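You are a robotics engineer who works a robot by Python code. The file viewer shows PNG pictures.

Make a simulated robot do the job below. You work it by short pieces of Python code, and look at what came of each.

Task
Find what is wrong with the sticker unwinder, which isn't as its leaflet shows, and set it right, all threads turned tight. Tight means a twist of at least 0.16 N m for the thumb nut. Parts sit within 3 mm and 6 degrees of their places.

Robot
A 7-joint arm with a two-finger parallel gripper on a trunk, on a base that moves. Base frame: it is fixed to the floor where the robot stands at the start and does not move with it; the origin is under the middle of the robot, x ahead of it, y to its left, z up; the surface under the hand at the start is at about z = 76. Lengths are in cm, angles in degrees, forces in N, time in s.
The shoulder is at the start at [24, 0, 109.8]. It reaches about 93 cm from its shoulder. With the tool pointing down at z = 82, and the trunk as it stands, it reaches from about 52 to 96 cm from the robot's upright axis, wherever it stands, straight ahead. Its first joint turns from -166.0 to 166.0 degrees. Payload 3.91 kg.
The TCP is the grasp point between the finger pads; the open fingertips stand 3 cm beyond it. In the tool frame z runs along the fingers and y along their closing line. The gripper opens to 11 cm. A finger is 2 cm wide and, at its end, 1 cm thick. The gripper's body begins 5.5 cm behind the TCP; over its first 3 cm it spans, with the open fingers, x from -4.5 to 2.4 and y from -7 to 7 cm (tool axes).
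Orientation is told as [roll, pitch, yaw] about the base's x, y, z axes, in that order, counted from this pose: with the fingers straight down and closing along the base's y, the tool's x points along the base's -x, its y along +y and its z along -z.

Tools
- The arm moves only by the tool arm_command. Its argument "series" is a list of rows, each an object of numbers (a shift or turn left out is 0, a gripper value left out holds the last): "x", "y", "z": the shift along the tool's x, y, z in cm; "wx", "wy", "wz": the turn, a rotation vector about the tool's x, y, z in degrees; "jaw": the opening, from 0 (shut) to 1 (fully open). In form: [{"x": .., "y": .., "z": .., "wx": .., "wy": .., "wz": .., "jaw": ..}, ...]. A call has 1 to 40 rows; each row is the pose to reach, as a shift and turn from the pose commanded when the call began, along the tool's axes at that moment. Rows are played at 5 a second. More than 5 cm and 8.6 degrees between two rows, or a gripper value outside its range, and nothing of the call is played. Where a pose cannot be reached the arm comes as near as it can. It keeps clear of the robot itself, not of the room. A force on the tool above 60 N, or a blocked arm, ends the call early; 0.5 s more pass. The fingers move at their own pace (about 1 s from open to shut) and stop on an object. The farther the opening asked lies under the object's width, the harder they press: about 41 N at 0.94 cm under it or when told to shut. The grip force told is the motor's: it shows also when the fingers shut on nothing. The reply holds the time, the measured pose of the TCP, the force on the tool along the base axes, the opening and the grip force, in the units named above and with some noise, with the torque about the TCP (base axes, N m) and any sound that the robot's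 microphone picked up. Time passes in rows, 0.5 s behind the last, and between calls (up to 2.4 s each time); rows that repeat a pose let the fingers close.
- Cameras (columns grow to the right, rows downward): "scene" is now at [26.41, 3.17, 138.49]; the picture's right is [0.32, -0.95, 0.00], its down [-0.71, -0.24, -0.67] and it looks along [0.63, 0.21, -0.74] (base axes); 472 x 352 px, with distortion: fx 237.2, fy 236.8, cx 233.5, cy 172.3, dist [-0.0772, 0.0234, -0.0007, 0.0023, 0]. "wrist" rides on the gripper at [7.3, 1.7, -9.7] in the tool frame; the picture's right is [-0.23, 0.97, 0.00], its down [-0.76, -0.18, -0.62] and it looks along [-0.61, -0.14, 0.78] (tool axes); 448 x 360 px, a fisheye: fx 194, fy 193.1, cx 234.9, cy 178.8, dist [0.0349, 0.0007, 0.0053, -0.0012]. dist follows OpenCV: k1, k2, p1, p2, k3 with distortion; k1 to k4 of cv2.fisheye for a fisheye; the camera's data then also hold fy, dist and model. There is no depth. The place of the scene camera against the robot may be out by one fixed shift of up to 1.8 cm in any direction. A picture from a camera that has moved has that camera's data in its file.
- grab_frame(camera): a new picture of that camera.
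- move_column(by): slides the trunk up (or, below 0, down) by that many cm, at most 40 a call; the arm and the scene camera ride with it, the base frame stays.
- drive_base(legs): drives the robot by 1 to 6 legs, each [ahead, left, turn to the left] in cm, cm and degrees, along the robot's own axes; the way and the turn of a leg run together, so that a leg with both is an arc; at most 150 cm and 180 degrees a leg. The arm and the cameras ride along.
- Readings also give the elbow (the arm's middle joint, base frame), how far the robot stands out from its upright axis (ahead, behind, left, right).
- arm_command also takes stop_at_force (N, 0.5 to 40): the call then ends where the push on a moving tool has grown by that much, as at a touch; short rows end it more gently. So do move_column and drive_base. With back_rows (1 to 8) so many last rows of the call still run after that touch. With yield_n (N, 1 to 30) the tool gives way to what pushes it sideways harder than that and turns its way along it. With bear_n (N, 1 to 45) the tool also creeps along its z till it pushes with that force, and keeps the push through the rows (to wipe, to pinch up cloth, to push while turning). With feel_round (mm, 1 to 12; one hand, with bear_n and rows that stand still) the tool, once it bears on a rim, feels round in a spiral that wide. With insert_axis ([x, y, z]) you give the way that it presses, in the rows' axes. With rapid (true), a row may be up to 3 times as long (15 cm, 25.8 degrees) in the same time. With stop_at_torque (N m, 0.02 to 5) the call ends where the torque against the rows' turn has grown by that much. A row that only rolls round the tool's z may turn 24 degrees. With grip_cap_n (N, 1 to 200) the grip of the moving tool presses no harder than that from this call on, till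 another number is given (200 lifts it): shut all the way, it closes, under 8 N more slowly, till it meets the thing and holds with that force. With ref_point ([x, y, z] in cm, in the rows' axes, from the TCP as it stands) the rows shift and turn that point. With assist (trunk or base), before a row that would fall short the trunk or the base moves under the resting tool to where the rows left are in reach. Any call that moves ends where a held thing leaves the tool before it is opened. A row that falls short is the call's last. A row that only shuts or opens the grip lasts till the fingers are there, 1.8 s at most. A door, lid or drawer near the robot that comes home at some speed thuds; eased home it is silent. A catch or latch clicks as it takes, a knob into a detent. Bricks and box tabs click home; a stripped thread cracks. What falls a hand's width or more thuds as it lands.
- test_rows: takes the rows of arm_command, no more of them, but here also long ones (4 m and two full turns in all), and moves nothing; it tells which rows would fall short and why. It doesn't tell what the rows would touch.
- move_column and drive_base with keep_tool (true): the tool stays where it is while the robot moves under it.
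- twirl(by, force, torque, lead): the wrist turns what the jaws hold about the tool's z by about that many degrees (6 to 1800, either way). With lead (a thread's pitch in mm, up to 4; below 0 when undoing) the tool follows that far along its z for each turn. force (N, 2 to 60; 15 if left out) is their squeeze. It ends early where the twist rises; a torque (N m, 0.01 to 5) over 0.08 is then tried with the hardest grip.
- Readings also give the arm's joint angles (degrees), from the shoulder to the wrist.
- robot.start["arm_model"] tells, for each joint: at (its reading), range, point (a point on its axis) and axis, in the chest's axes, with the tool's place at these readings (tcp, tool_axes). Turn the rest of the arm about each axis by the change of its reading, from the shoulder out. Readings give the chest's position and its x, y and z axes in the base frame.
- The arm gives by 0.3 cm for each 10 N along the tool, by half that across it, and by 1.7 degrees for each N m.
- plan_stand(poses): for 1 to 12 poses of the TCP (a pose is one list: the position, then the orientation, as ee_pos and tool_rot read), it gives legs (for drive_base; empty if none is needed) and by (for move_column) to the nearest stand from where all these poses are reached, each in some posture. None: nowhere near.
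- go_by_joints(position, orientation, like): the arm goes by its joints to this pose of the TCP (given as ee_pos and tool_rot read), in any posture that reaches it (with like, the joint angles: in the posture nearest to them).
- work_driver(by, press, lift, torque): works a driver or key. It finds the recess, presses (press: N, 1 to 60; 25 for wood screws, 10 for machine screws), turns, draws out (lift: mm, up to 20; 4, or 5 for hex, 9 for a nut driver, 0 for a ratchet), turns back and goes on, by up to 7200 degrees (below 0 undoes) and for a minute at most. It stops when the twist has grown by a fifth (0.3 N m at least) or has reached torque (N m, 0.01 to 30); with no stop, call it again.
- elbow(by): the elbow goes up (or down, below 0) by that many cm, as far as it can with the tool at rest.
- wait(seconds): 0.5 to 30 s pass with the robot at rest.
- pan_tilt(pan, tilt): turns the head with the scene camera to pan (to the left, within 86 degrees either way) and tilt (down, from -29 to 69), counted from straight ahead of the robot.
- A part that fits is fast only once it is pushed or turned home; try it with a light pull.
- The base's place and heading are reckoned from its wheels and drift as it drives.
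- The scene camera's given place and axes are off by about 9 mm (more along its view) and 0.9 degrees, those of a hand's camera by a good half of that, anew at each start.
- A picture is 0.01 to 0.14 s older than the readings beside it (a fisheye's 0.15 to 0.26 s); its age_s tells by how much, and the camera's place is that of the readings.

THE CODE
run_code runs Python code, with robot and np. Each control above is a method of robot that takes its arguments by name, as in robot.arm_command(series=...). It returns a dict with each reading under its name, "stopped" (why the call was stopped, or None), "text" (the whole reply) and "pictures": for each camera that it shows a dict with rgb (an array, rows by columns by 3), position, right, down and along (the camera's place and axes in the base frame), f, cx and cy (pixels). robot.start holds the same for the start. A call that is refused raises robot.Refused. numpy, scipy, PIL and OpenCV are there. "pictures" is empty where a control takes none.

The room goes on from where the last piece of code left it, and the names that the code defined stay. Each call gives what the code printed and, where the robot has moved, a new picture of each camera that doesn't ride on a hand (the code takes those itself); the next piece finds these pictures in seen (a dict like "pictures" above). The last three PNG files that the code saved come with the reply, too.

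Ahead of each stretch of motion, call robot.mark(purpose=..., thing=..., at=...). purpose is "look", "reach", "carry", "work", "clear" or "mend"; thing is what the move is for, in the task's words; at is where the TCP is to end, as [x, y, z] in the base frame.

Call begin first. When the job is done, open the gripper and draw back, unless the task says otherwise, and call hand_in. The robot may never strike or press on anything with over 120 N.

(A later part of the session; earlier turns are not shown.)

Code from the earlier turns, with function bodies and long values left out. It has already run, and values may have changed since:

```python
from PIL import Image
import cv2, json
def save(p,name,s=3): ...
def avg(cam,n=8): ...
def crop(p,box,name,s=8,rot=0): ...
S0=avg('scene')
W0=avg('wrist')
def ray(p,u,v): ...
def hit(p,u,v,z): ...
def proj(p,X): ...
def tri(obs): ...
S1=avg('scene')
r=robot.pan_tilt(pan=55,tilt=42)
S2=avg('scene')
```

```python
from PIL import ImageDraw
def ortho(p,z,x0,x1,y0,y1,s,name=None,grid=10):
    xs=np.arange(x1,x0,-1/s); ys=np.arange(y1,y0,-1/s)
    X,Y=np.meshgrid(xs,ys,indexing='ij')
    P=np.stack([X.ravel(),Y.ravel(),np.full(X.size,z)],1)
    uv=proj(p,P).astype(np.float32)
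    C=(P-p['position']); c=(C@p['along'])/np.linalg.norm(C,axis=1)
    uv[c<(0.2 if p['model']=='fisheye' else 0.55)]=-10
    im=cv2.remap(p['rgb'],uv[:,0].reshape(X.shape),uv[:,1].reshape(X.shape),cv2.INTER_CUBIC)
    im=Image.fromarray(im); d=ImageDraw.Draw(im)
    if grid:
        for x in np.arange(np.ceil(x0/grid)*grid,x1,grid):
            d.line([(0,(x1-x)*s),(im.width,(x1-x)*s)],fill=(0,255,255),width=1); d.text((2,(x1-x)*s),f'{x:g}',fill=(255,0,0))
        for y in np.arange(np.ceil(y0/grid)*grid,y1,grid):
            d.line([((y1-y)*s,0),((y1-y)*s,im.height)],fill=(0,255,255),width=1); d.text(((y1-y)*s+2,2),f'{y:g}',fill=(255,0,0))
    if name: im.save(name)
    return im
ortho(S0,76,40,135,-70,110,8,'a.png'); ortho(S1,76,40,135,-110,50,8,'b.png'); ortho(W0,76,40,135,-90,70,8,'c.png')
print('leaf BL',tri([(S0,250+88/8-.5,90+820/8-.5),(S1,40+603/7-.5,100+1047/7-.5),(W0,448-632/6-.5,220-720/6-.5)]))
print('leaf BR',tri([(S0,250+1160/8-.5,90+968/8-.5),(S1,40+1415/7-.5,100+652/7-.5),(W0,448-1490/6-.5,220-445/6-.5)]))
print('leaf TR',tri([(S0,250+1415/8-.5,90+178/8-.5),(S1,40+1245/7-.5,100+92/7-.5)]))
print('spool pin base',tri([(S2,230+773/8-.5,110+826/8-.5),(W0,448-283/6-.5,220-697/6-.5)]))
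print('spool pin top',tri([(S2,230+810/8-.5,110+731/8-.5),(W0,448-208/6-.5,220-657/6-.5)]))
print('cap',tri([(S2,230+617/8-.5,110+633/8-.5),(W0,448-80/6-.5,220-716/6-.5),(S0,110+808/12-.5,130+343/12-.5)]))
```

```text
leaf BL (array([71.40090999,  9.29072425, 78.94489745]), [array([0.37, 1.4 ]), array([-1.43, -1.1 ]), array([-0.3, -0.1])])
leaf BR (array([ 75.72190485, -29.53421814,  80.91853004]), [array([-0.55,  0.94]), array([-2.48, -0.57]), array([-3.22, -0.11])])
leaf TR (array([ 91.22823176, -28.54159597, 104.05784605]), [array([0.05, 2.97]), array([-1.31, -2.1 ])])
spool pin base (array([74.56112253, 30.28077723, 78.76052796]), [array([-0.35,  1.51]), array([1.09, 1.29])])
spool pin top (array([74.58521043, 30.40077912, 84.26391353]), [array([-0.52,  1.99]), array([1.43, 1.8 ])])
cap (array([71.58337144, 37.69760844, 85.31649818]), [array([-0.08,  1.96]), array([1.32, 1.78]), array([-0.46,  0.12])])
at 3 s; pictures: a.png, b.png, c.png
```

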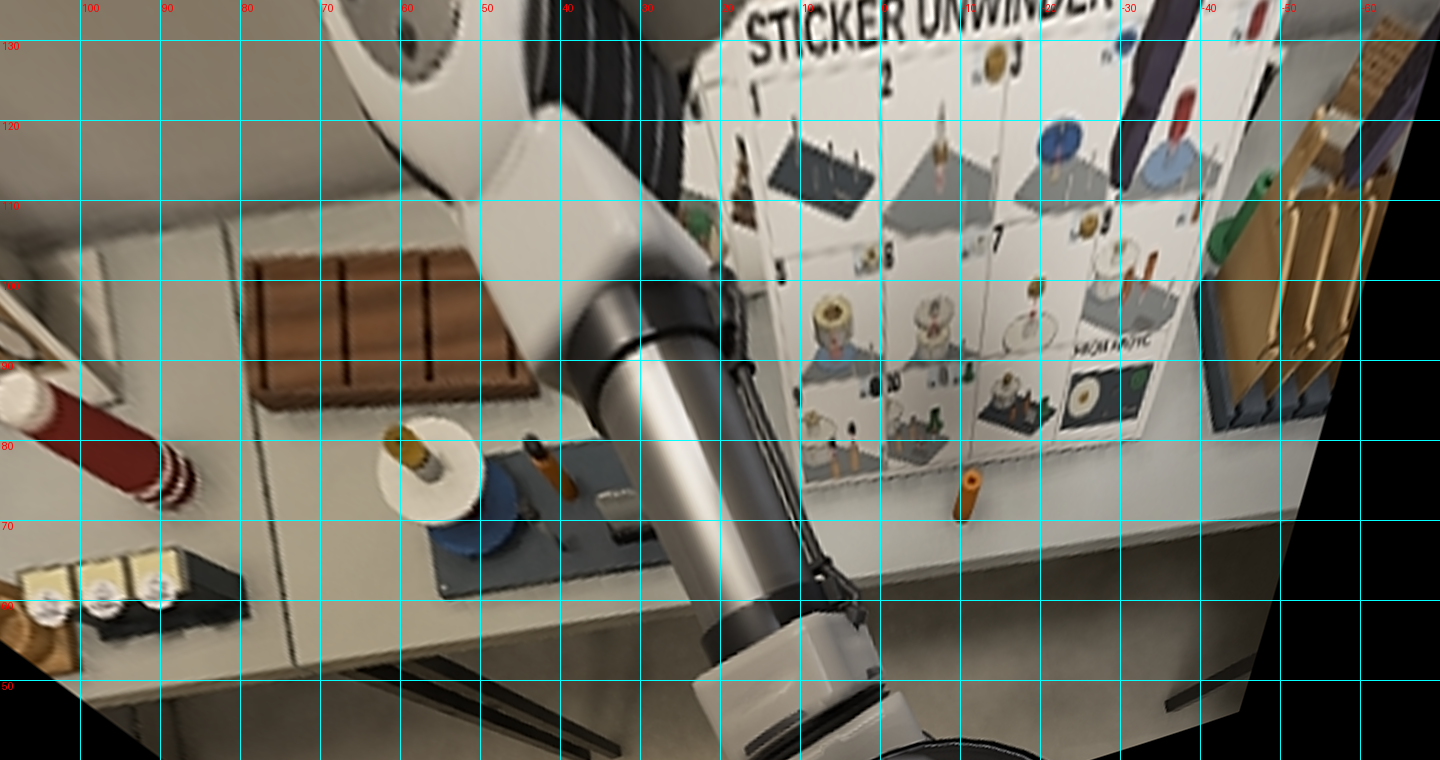

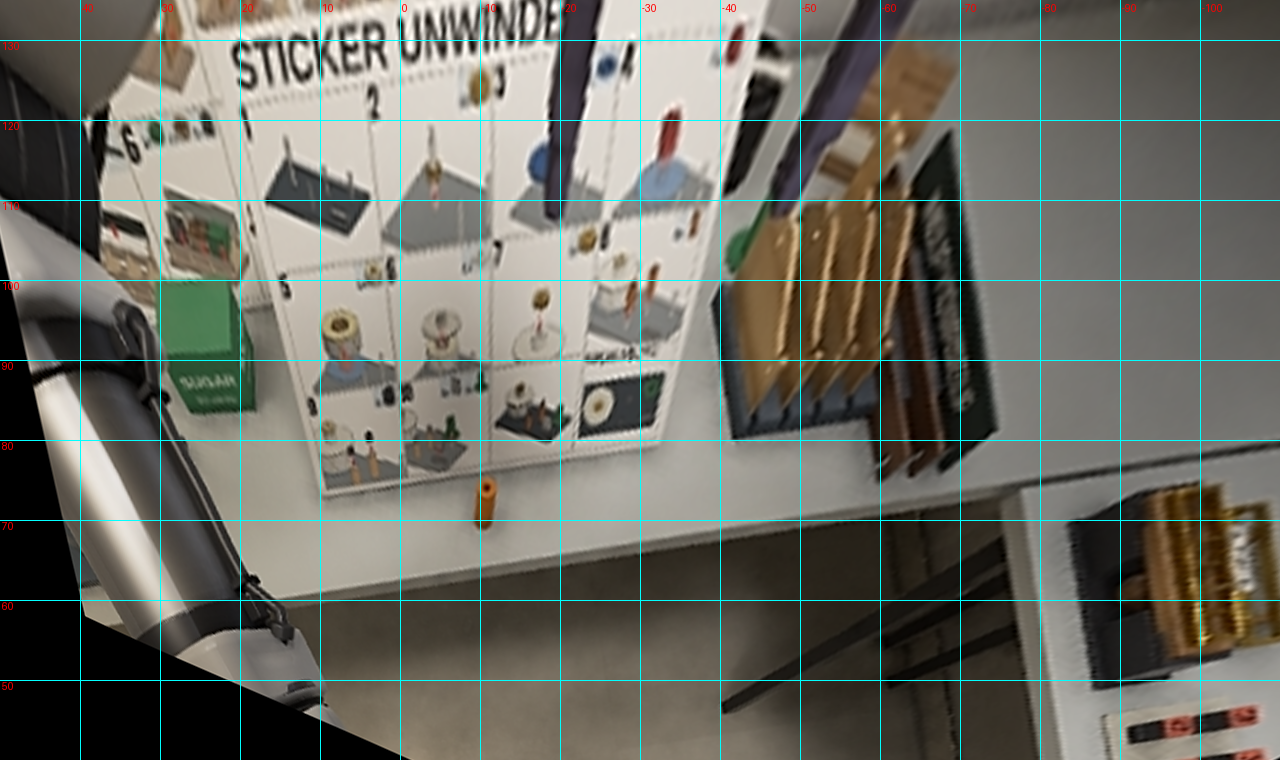

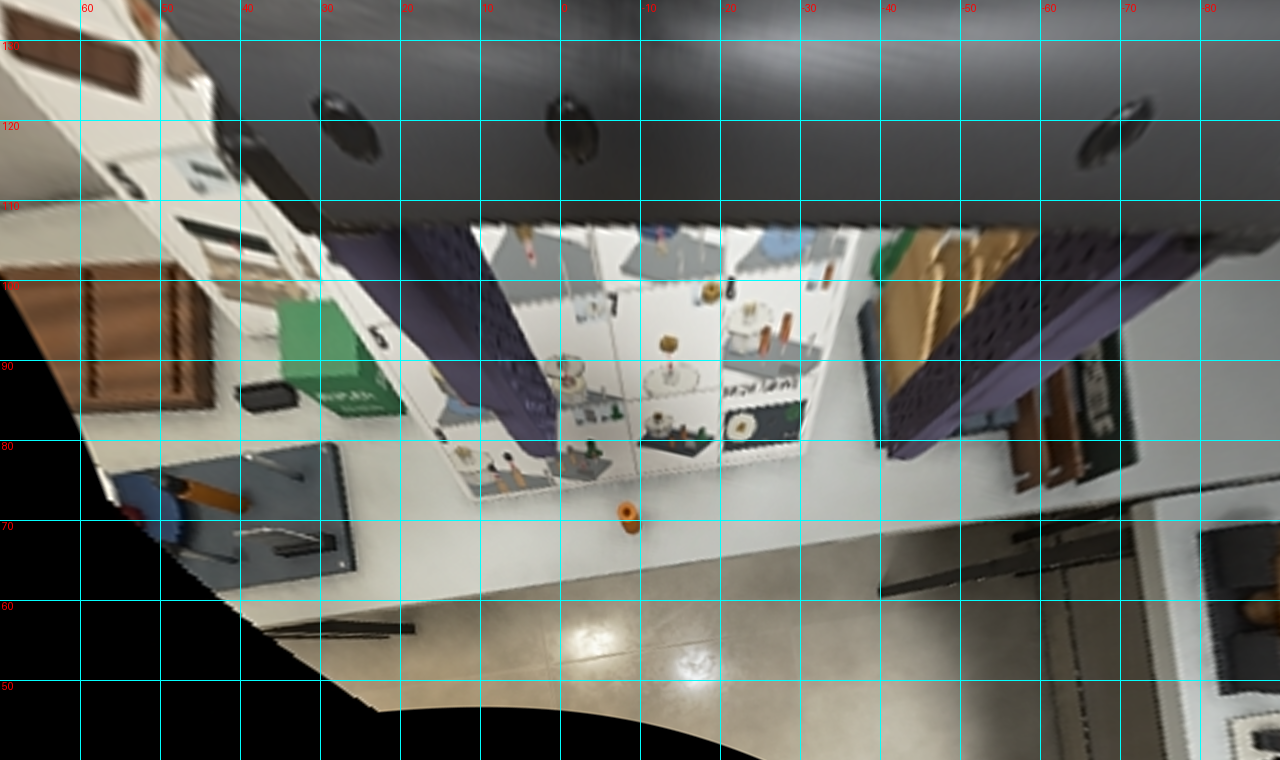

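```python
from scipy.spatial.transform import Rotation as Rot
AM=robot.start['arm_model']
R0=np.diag([-1.,1,-1])
def Rt(rpy): return Rot.from_euler('xyz',rpy,degrees=True).as_matrix()@R0
def rpy(R): return Rot.from_matrix(R@R0.T).as_euler('xyz',degrees=True)
def fk(q):
    T=np.eye(4); pts=[]
    for i in range(7):
        p=np.array(AM['point'][i]);a=np.array(AM['axis'][i]);a=a/np.linalg.norm(a)
        pts.append((T@np.r_[p,1])[:3])
        R=Rot.from_rotvec(a*np.radians(q[i]-AM['at'][i])).as_matrix()
        M=np.eye(4);M[:3,:3]=R;M[:3,3]=p-R@p;T=T@M
    tcp=(T@np.r_[AM['tcp'],1])[:3]; Rr=T[:3,:3]@np.array(AM['tool_axes']).T
    return tcp,Rr,np.array(pts)
print(fk([0,0,0,0,0,0,0]))
print(fk([0,90,0,0,0,0,0]))
for poses in ([[69,50,88,0,0,8],[70,-10,80,0,0,8],[104,-43,81,0,0,0],[74.6,30.4,90,0,0,8]],
              [[69,50,88,0,0,8],[70,-10,80,0,0,8],[104,-43,81,0,0,0],[74.6,30.4,90,0,0,8],[105,-10,80,0,0,0],[104,-43,110,0,0,0]],
              [[69,50,88,0,0,8],[70,-10,80,0,0,8],[74.6,30.4,90,0,0,8]]):
    print(robot.plan_stand(poses=poses))
print(robot.test_rows(series=[dict(x=-20,y=5,z=-5)]))
print(robot.test_rows(series=[dict(x=-26,y=5,z=-5)]))
```

```text
(array([ 1.00045055e+01,  1.18597983e-02, -9.24967946e+01]), array([[-1.00000012e+00,  1.87214668e-05, -1.09322602e-05],
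       [ 1.87198593e-05,  1.00000019e+00,  1.44246276e-04],
       [ 1.11349610e-05,  1.44246090e-04, -1.00000007e+00]]), array([[ 1.00000000e+01,  0.00000000e+00,  1.00000000e+01],
       [ 1.00000000e+01,  0.00000000e+00,  1.77635684e-15],
       [ 1.00035793e+01,  5.82971448e-03, -1.08014283e+01],
       [ 1.35342171e+01, -2.66774223e-03, -3.59960750e+01],
       [ 9.99813678e+00,  7.38665220e-04, -4.75090905e+01],
       [ 1.00019555e+01,  3.86301175e-03, -7.19967971e+01],
       [ 1.00046557e+01,  4.51247501e-03, -7.89967966e+01]]))
(array([1.02496795e+02, 6.83929345e-03, 4.50489994e-03]), array([[-1.11368912e-05, -8.99658262e-05,  1.00000008e+00],
       [-3.55597958e-05,  1.00000020e+00,  8.99654260e-05],
       [-1.00000012e+00, -3.55587966e-05, -1.09400899e-05]]), array([[ 1.00000000e+01,  0.00000000e+00,  1.00000000e+01],
       [ 1.00000000e+01,  0.00000000e+00,  1.77635684e-15],
       [ 2.08014286e+01,  5.24360450e-03,  3.57901192e-03],
       [ 4.59960749e+01, -4.42978008e-03,  3.53421723e+00],
       [ 5.75090905e+01, -1.84024136e-03, -1.86325850e-03],
       [ 8.19967972e+01, -4.48864576e-05,  1.95531752e-03],
       [ 8.89967967e+01,  2.24761623e-04,  4.65548314e-03]]))
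{'stopped': None, 'text': 'legs: [[22.5, 0.0, 0.0], [0.0, 0.0, -30.0]]\nby: 0.0', 'legs': [[22.5, 0.0, 0.0], [0.0, 0.0, -30.0]], 'by': 0.0, 'pictures': {}}
{'stopped': None, 'text': 'legs: None\nby: None', 'legs': None, 'by': None, 'pictures': {}}
{'stopped': None, 'text': 'legs: [[7.5, 7.5, 0.0]]\nby: 0.0', 'legs': [[7.5, 7.5, 0.0]], 'by': 0.0, 'pictures': {}}
{'stopped': None, 'text': 'every row is in reach', 'every row is in reach': '', 'pictures': {}}
{'stopped': None, 'text': 'every row is in reach', 'every row is in reach': '', 'pictures': {}}
at 3 s; pictures: scene
```

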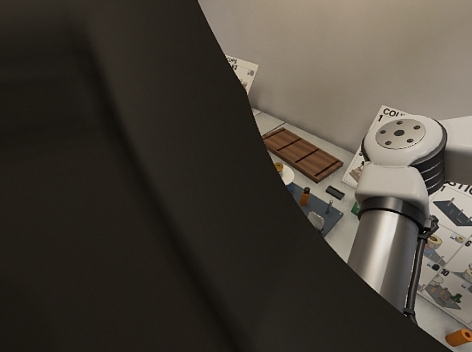

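```python
robot.mark(purpose='reach',thing='sticker unwinder',at=[81,7,121])
r=robot.move_column(by=6.0)
r=robot.drive_base(legs=[[18,17,5]]); print(r['text'])
r=robot.pan_tilt(pan=12,tilt=55)
S3=avg('scene');W3=avg('wrist')
save(S3,'s.png'); crop(W3,(0,0,448,260),'w.png',3,180)
```

```text
clock: 7.0
ee_pos: [81.2, 6.72, 120.51]
tool_rot: [0.0, 0.0, 5.0]
contact_force: [1.0, 0.6, 0.9]
torque: [0.01, 0.02, -0.01]
gripper_width: 11.0
grip_force: 0.1
joint angles: [-32.1, 103.5, 60.7, 106.4, 67.1, 113.0, 97.5]
elbow: [70.77, 38.02, 125.41]
trunk travel left (down, up): [-67.0, 1.2]
robot x, y, heading: [17.55, 17.08, 5.0]
stands out: [66.9, 34.0, 34.0, 34.0]
chest position: [31.49, 18.62, 115.71]
chest axes: [[0.9962, 0.0877, -0.0002], [-0.0877, 0.9962, -0.0001], [0.0002, 0.0001, 1.0]]
head pan, tilt: [55.0, 42.0]
at 9 s; pictures: scene, s.png, w.png
```

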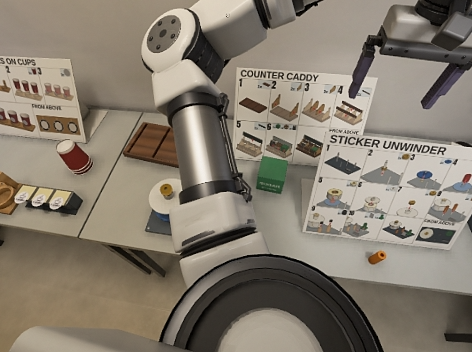

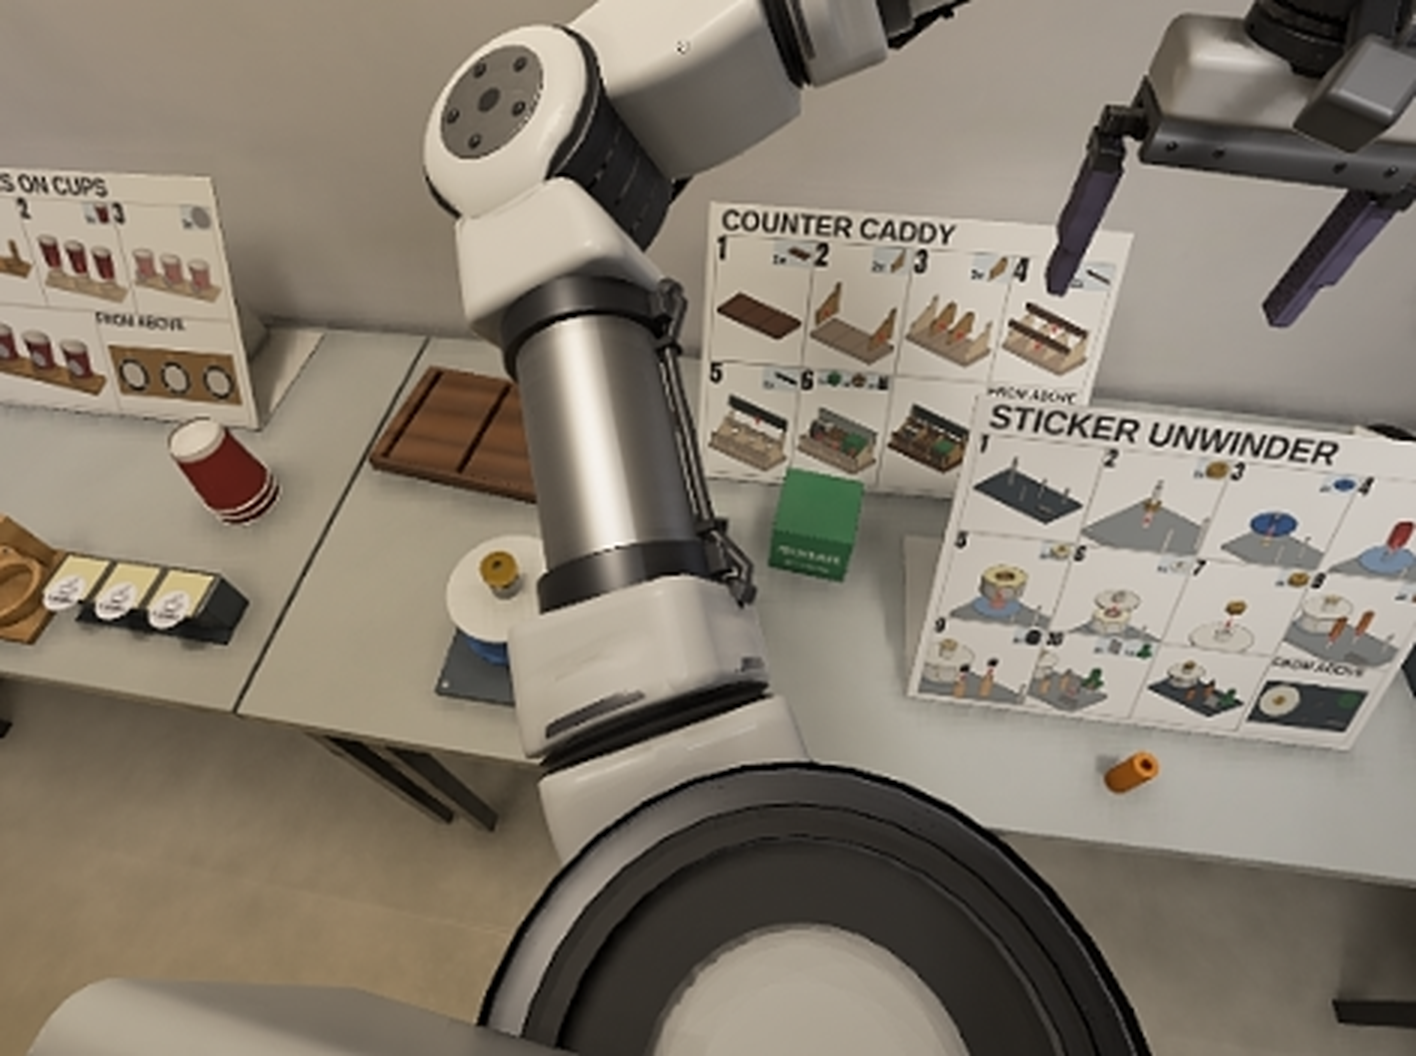

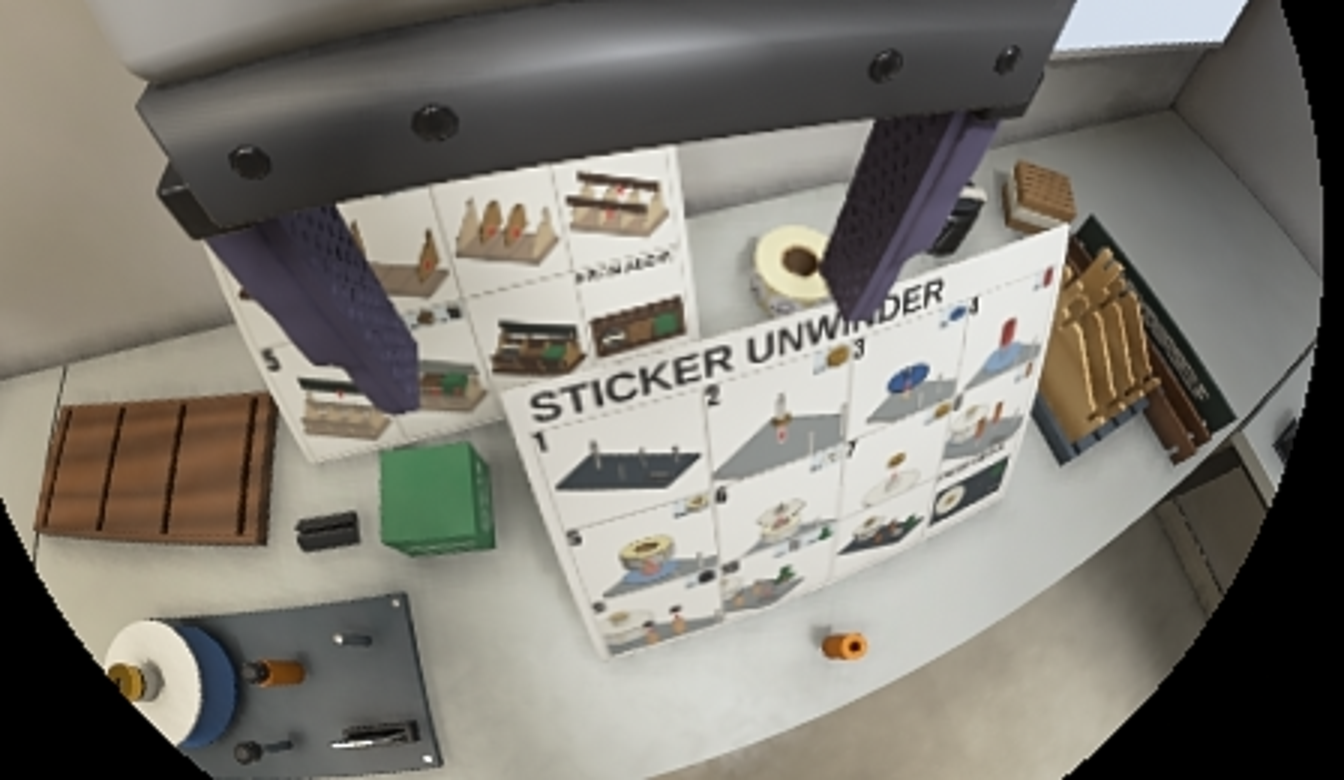

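```python
def w3(u,v): return (448-u/3-.5,260-v/3-.5)
crop(W3,(130,140,230,210),'a.png',12,180)
crop(W3,(290,0,430,110),'b.png',10,180)
ortho(W3,76,55,130,-70,70,10,'c.png')
for z in (76,81,82): print('roll',z,hit(W3,*w3(800,262),z))
print('TR',tri([(S0,250+1415/8-.5,90+178/8-.5),(S1,40+1245/7-.5,100+92/7-.5),(W3,*w3(1069,224))]))
print('TL',tri([(S3,978/3-.5,395/3-.5),(W3,*w3(499,389)),(S1,40+290/7-.5,100+378/7-.5)]))
print('BL',tri([(S0,250+88/8-.5,90+820/8-.5),(S3,908/3-.5,696/3-.5),(W0,448-632/6-.5,220-720/6-.5),(W3,*w3(605,660))]))
print('BL',tri([(W0,448-632/6-.5,220-720/6-.5),(W3,*w3(605,660))]))
print('roller top',tri([(W0,448-1046/6-.5,220-690/6-.5),(W3,*w3(855,646))]))
print('2nd TR',tri([(S3,1134/3-.5,233/3-.5),(S1,40+575/7-.5,100+18/7-.5)]))
```

```text
roll 76 [110.91741455 -16.99783011  76.        ]
roll 81 [107.50295116 -14.70805209  81.        ]
roll 82 [106.82005848 -14.25009649  82.        ]
TR (array([ 93.61684944, -29.375248  , 102.36800716]), [array([-2.15,  4.02]), array([-1.42, -1.03]), array([-2.34,  2.68])])
TL (array([ 87.08602906,  12.41776652, 103.1442772 ]), [array([0.17, 1.82]), array([-4.61,  2.68]), array([-3.99,  0.28])])
BL (array([72.30014055, 10.08602776, 78.07374227]), [array([-1.6 ,  0.26]), array([-0.31,  0.85]), array([0.81, 1.91]), array([-2.58,  0.11])])
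BL (array([72.33530004, 10.78146435, 76.32771638]), [array([ 0.07, -0.15]), array([-0.09,  0.14])])
roller top (array([69.50867338, -8.95487445, 80.9923638 ]), [array([-0.07,  0.06]), array([ 0.07, -0.08])])
2nd TR (array([117.01549932,  -1.36122059, 102.14571666]), [array([-0.81,  0.99]), array([ 0.06, -0.94])])
at 9 s; pictures: a.png, b.png, c.png
```

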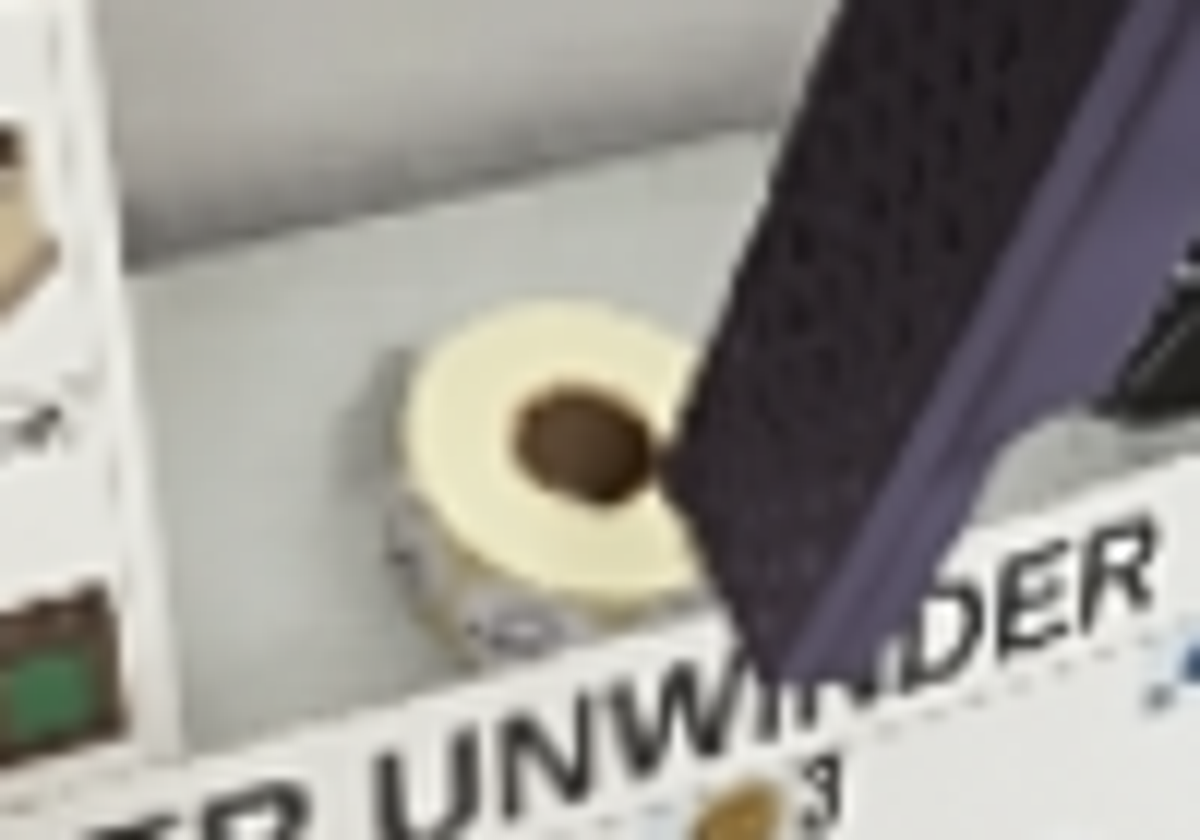

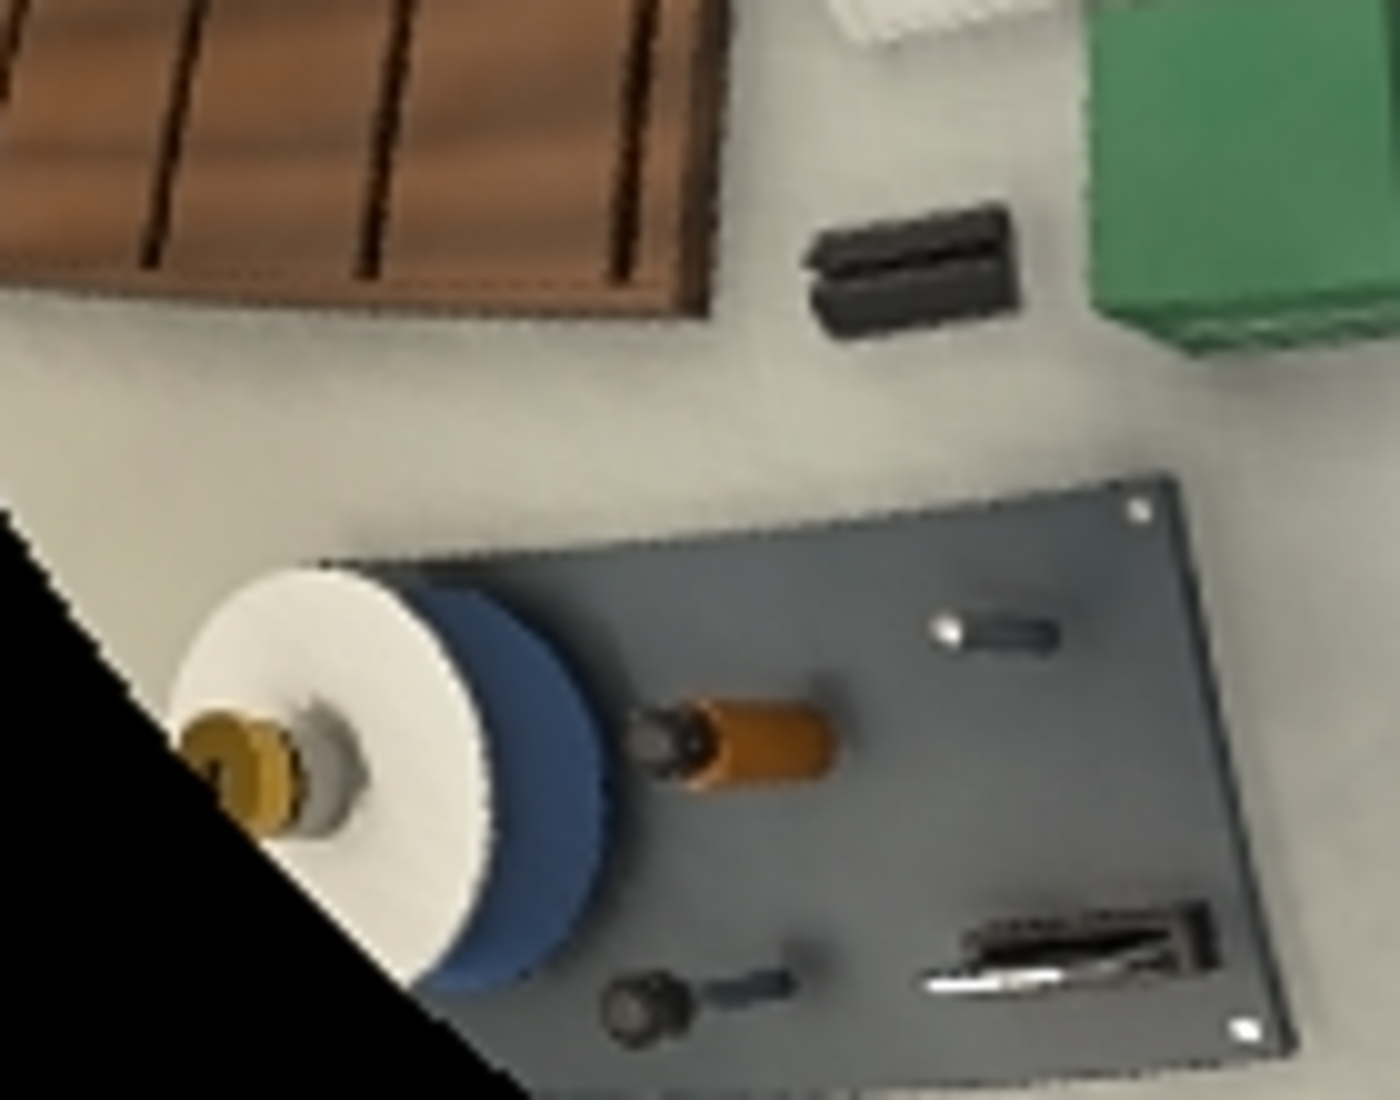

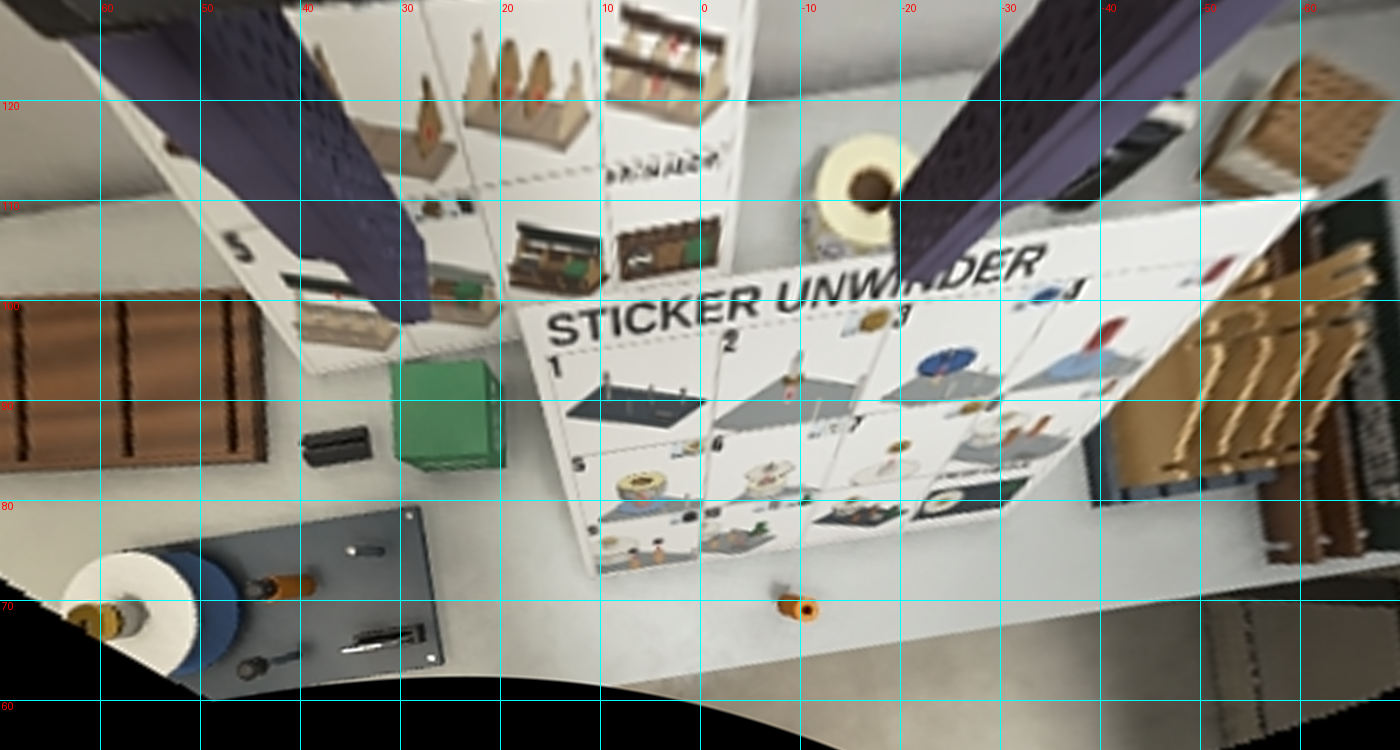

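```python
robot.mark(purpose='reach',thing='sticker unwinder',at=[88.6,-2.4,120.5])
r=robot.drive_base(legs=[[6.6,-9.6,0]]); print(r['text']); last=r
S4=avg('scene');W4=avg('wrist')
crop(W4,(0,0,448,260),'w.png',3,180)
crop(W4,(70,90,270,230),'a.png',7,180)
ortho(W4,76,55,130,-70,70,10,'c.png')
```

```text
clock: 9.8
ee_pos: [88.56, -2.13, 120.42]
tool_rot: [0.1, 0.1, 5.0]
contact_force: [-0.2, -0.1, -1.4]
torque: [0.01, 0.01, 0.0]
gripper_width: 11.0
grip_force: 0.2
joint angles: [-32.1, 103.5, 60.7, 106.3, 67.1, 113.1, 97.5]
elbow: [78.45, 29.18, 125.93]
trunk travel left (down, up): [-67.0, 1.2]
robot x, y, heading: [24.79, 8.47, 5.0]
stands out: [67.0, 34.0, 34.0, 34.0]
chest position: [38.94, 9.64, 115.69]
chest axes: [[0.9961, 0.0885, -0.0009], [-0.0885, 0.9961, 0.0013], [0.0011, -0.0012, 1.0]]
head pan, tilt: [12.1, 55.0]
at 10 s; pictures: scene, w.png, a.png, c.png
```

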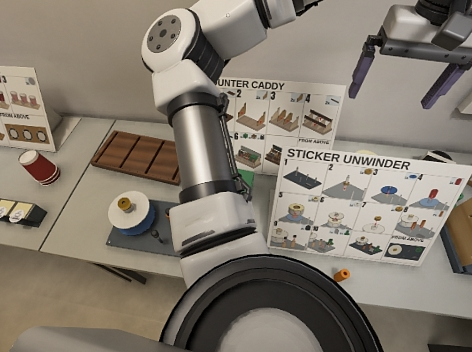

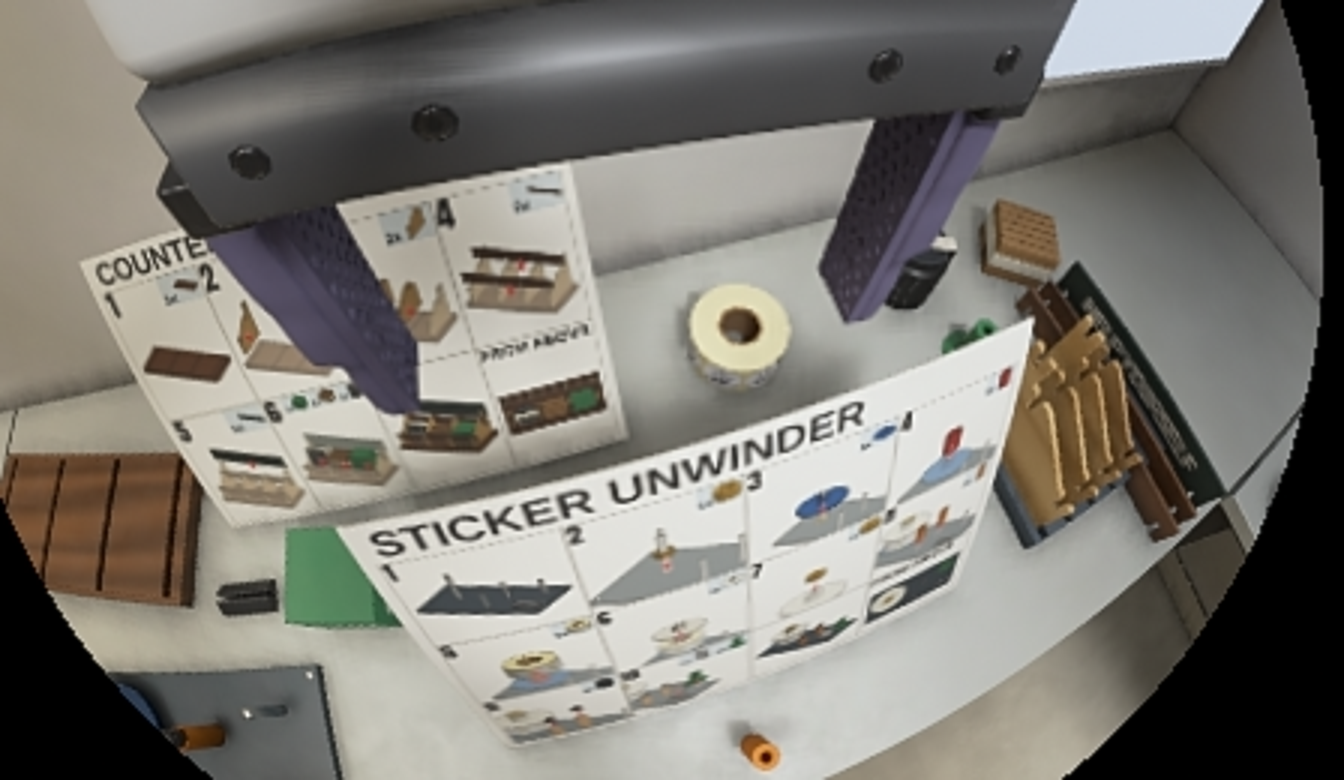

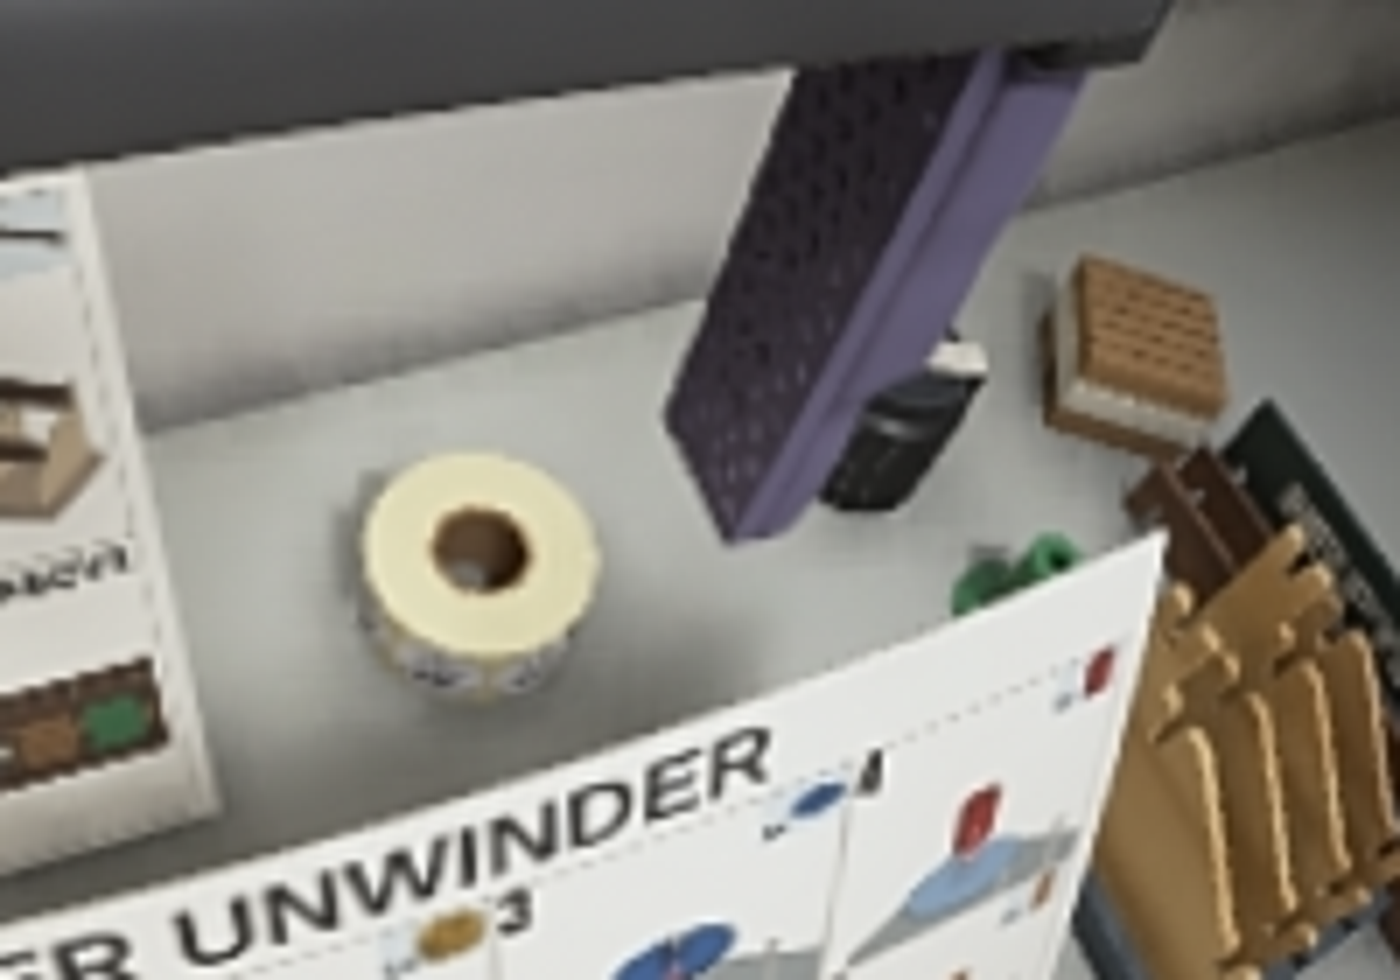

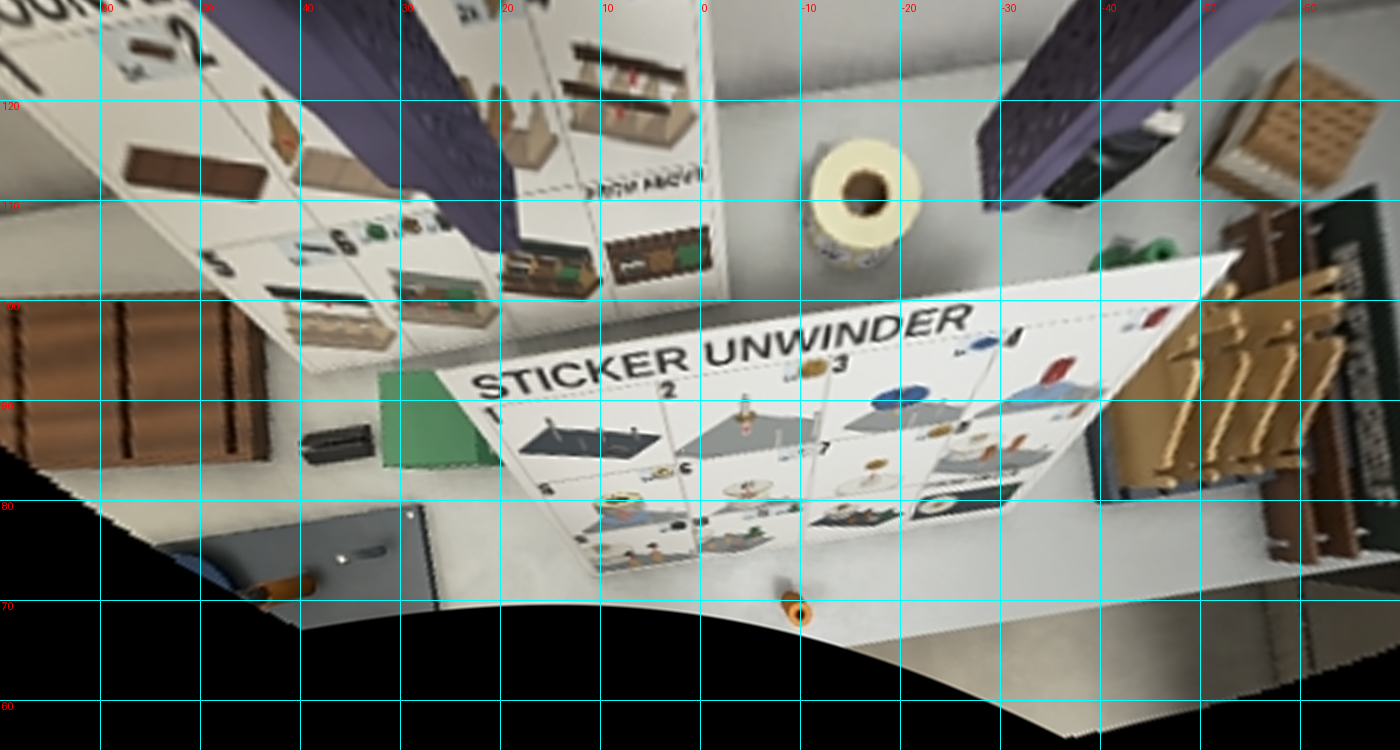

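```python
from scipy.spatial.transform import Slerp
from scipy.interpolate import CubicSpline, PchipInterpolator
def brief(r):
    print({k:r[k] for k in ['stopped','ee_pos','tool_rot','contact_force','torque','gripper_width','grip_force','joint angles','elbow'] if k in r}, 'chest z',r['chest position'][2])
    t=[l for l in r['text'].split('\n') if l.split(':')[0] not in ('clock','ee_pos','tool_rot','contact_force','torque','gripper_width','grip_force','joint angles','elbow','trunk travel left (down, up)','robot x, y, heading','stands out','chest position','chest axes','head pan, tilt')]
    if t: print('  >>',t)
def pose(r=None):
    r=r or last; return np.array(r['ee_pos'],float),Rt(r['tool_rot'])
def mkrows(way,jaw=None,step=3.5,rstep=7.0,start=None,ease=True,nmin=2):
    """way: list of (pos,rpy); a smooth path through them"""
    p0,Rr=start or pose()
    P=[p0]+[np.array(w[0],float) for w in way]; Rs=[Rr]+[Rt(w[1]) for w in way]
    seg=[max(np.linalg.norm(P[i+1]-P[i])/step,np.degrees(Rot.from_matrix(Rs[i].T@Rs[i+1]).magnitude())/rstep,1e-3) for i in range(len(way))]
    t=np.r_[0,np.cumsum(seg)]; f=PchipInterpolator(t,np.array(P)); sl=Slerp(t,Rot.from_matrix(Rs))
    n=max(nmin,int(np.ceil(t[-1]))+(2 if ease else 0))
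    while True:
        w=np.ones(n)
        if ease and n>=4: w[0]=w[-1]=0.35;w[1]=w[-2]=0.75
        s=np.minimum(np.cumsum(w)/w.sum()*t[-1],t[-1])
        PP=f(s); RR=sl(s)
        dp=np.linalg.norm(np.diff(np.vstack([p0,PP]),axis=0),axis=1)
        if dp.max()<4.8: break
        n+=1
    rows=[]
    for i in range(n):
        d=Rr.T@(PP[i]-p0); wv=np.degrees(Rot.from_matrix(Rr.T@RR[i].as_matrix()).as_rotvec())
        row=dict(x=d[0],y=d[1],z=d[2],wx=wv[0],wy=wv[1],wz=wv[2]); row={k:round(float(v),3) for k,v in row.items()}
        if jaw is not None: row['jaw']=float(jaw)
        rows.append(row)
    return rows
def run(rows,**kw):
    global last
    last=robot.arm_command(series=rows,**kw); brief(last); return last
def go(way,jaw=None,step=3.5,rstep=7.0,hold=0,**kw):
    rows=mkrows(way,jaw,step,rstep)
    t=robot.test_rows(series=rows)['text']
    if 'every row is in reach' not in t: print('NOT MOVED:',t); return None
    return run(rows+[rows[-1]]*hold,**kw)
def avg(cam,n=8):
    L=[robot.grab_frame(camera=cam)['pictures'][cam] for _ in range(n)]
    p=dict(L[-1]); p['rgb']=np.clip(np.mean([l['rgb'].astype(float) for l in L],0),0,255).round().astype(np.uint8)
    for k in ('position','right','down','along'): p[k]=np.mean([l[k] for l in L],0)
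    p['sd']=np.std([l['position'] for l in L],0); p['ee']=(list(last['ee_pos']),list(last['tool_rot'])); return p
robot.mark(purpose='reach',thing='thumb nut',at=[69,50,90])
go([([80,14,117],[0,0,20]),([73,30,107],[0,0,35])])
W5=avg('wrist'); print(W5['sd']); crop(W5,(0,0,448,260),'w.png',3,180)
```

```text
{'stopped': None, 'ee_pos': [72.79, 29.86, 106.92], 'tool_rot': [-0.2, 0.0, 35.0], 'contact_force': [-0.1, -0.6, 0.0], 'torque': [-0.01, 0.01, 0.0], 'gripper_width': 11.0, 'grip_force': 0.1, 'joint angles': [-103.2, 96.2, 69.8, 136.8, 70.7, 98.7, 113.9], 'elbow': [40.84, 45.63, 120.9]} chest z 115.5
  >> ["joints allow a turn about the tool's z of: [60.0, -90.0]"]
[0.00000000e+00 3.55271368e-15 1.42108547e-14]
at 13 s; pictures: scene, w.png
```

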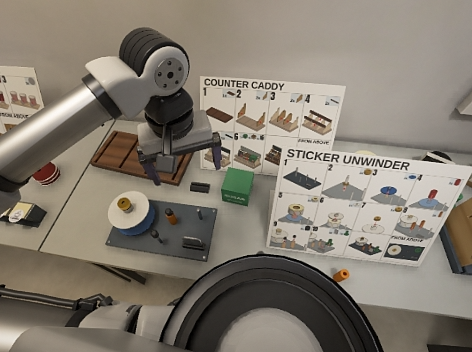

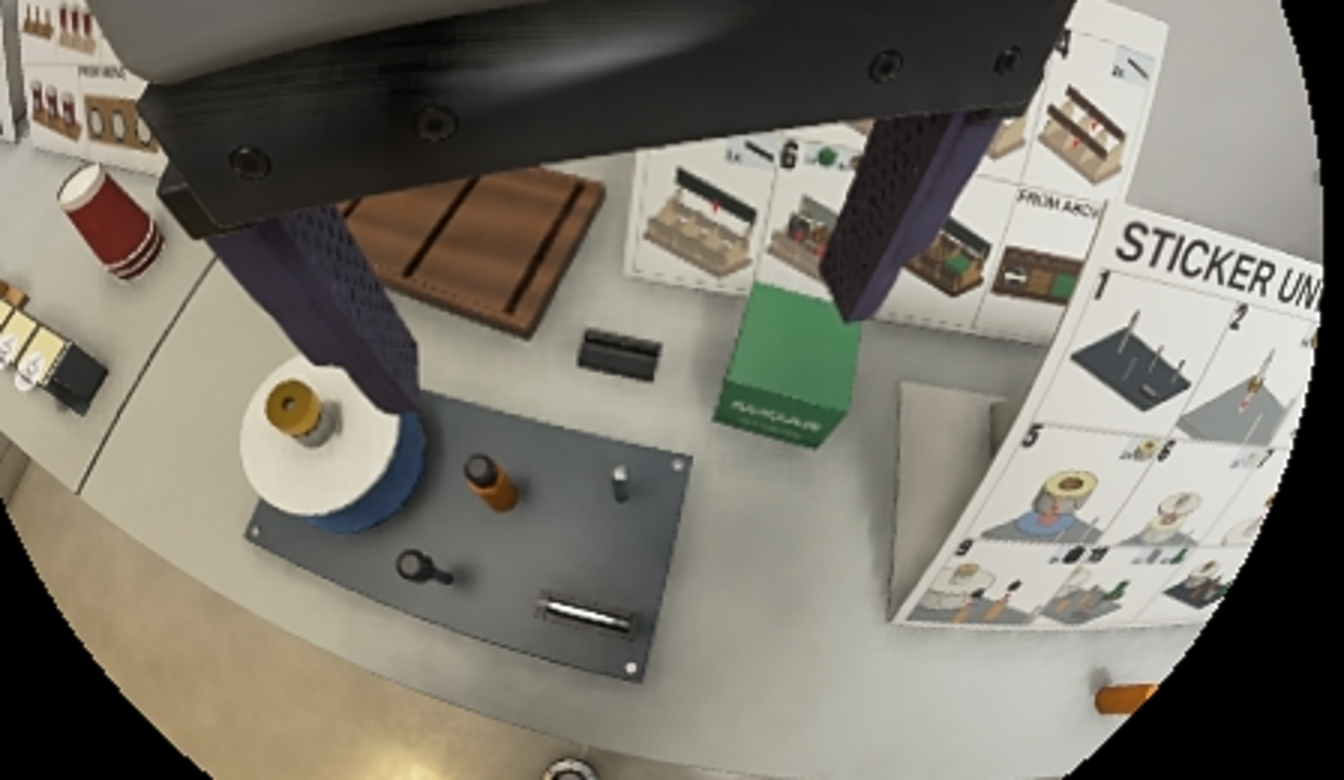

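```python
S5=avg('scene')
crop(S5,(100,175,225,275),'a.png',11)
crop(W5,(205,25,380,150),'b.png',8,180)
go([([69.5,42,101],[0,0,68])])
W6=avg('wrist'); crop(W6,(100,20,400,230),'w.png',5,180)
def camtool(p):
    e=np.array(p['ee'][0]);R=Rt(p['ee'][1]); return R.T@(p['position']-e), R.T@np.array([p['right'],p['down'],p['along']]).T
for p in (W5,W6): print(camtool(p))
```

```text
{'stopped': None, 'ee_pos': [69.56, 42.22, 101.12], 'tool_rot': [-0.1, 0.2, 67.9], 'contact_force': [-0.1, -1.0, -0.7], 'torque': [-0.03, 0.01, 0.0], 'gripper_width': 11.0, 'grip_force': 0.2, 'joint angles': [-115.2, 92.1, 81.0, 127.0, 82.7, 96.0, 104.9], 'elbow': [33.66, 43.23, 117.54]} chest z 115.5
  >> ["joints allow a turn about the tool's z of: [60.0, -230.0]"]
(array([ 7.14018483,  1.693507  , -9.86597155]), array([[-0.22819338, -0.76090279, -0.60743193],
       [ 0.97359523, -0.17740453, -0.14341088],
       [ 0.00140153, -0.62408454,  0.78130536]]))
(array([ 7.20691968,  1.70060866, -9.65788481]), array([[-0.22708517, -0.76195656, -0.60650671],
       [ 0.97388575, -0.1788657 , -0.14007227],
       [-0.00179243, -0.62255229,  0.78253333]]))
at 15 s; pictures: scene, a.png, b.png, w.png
```

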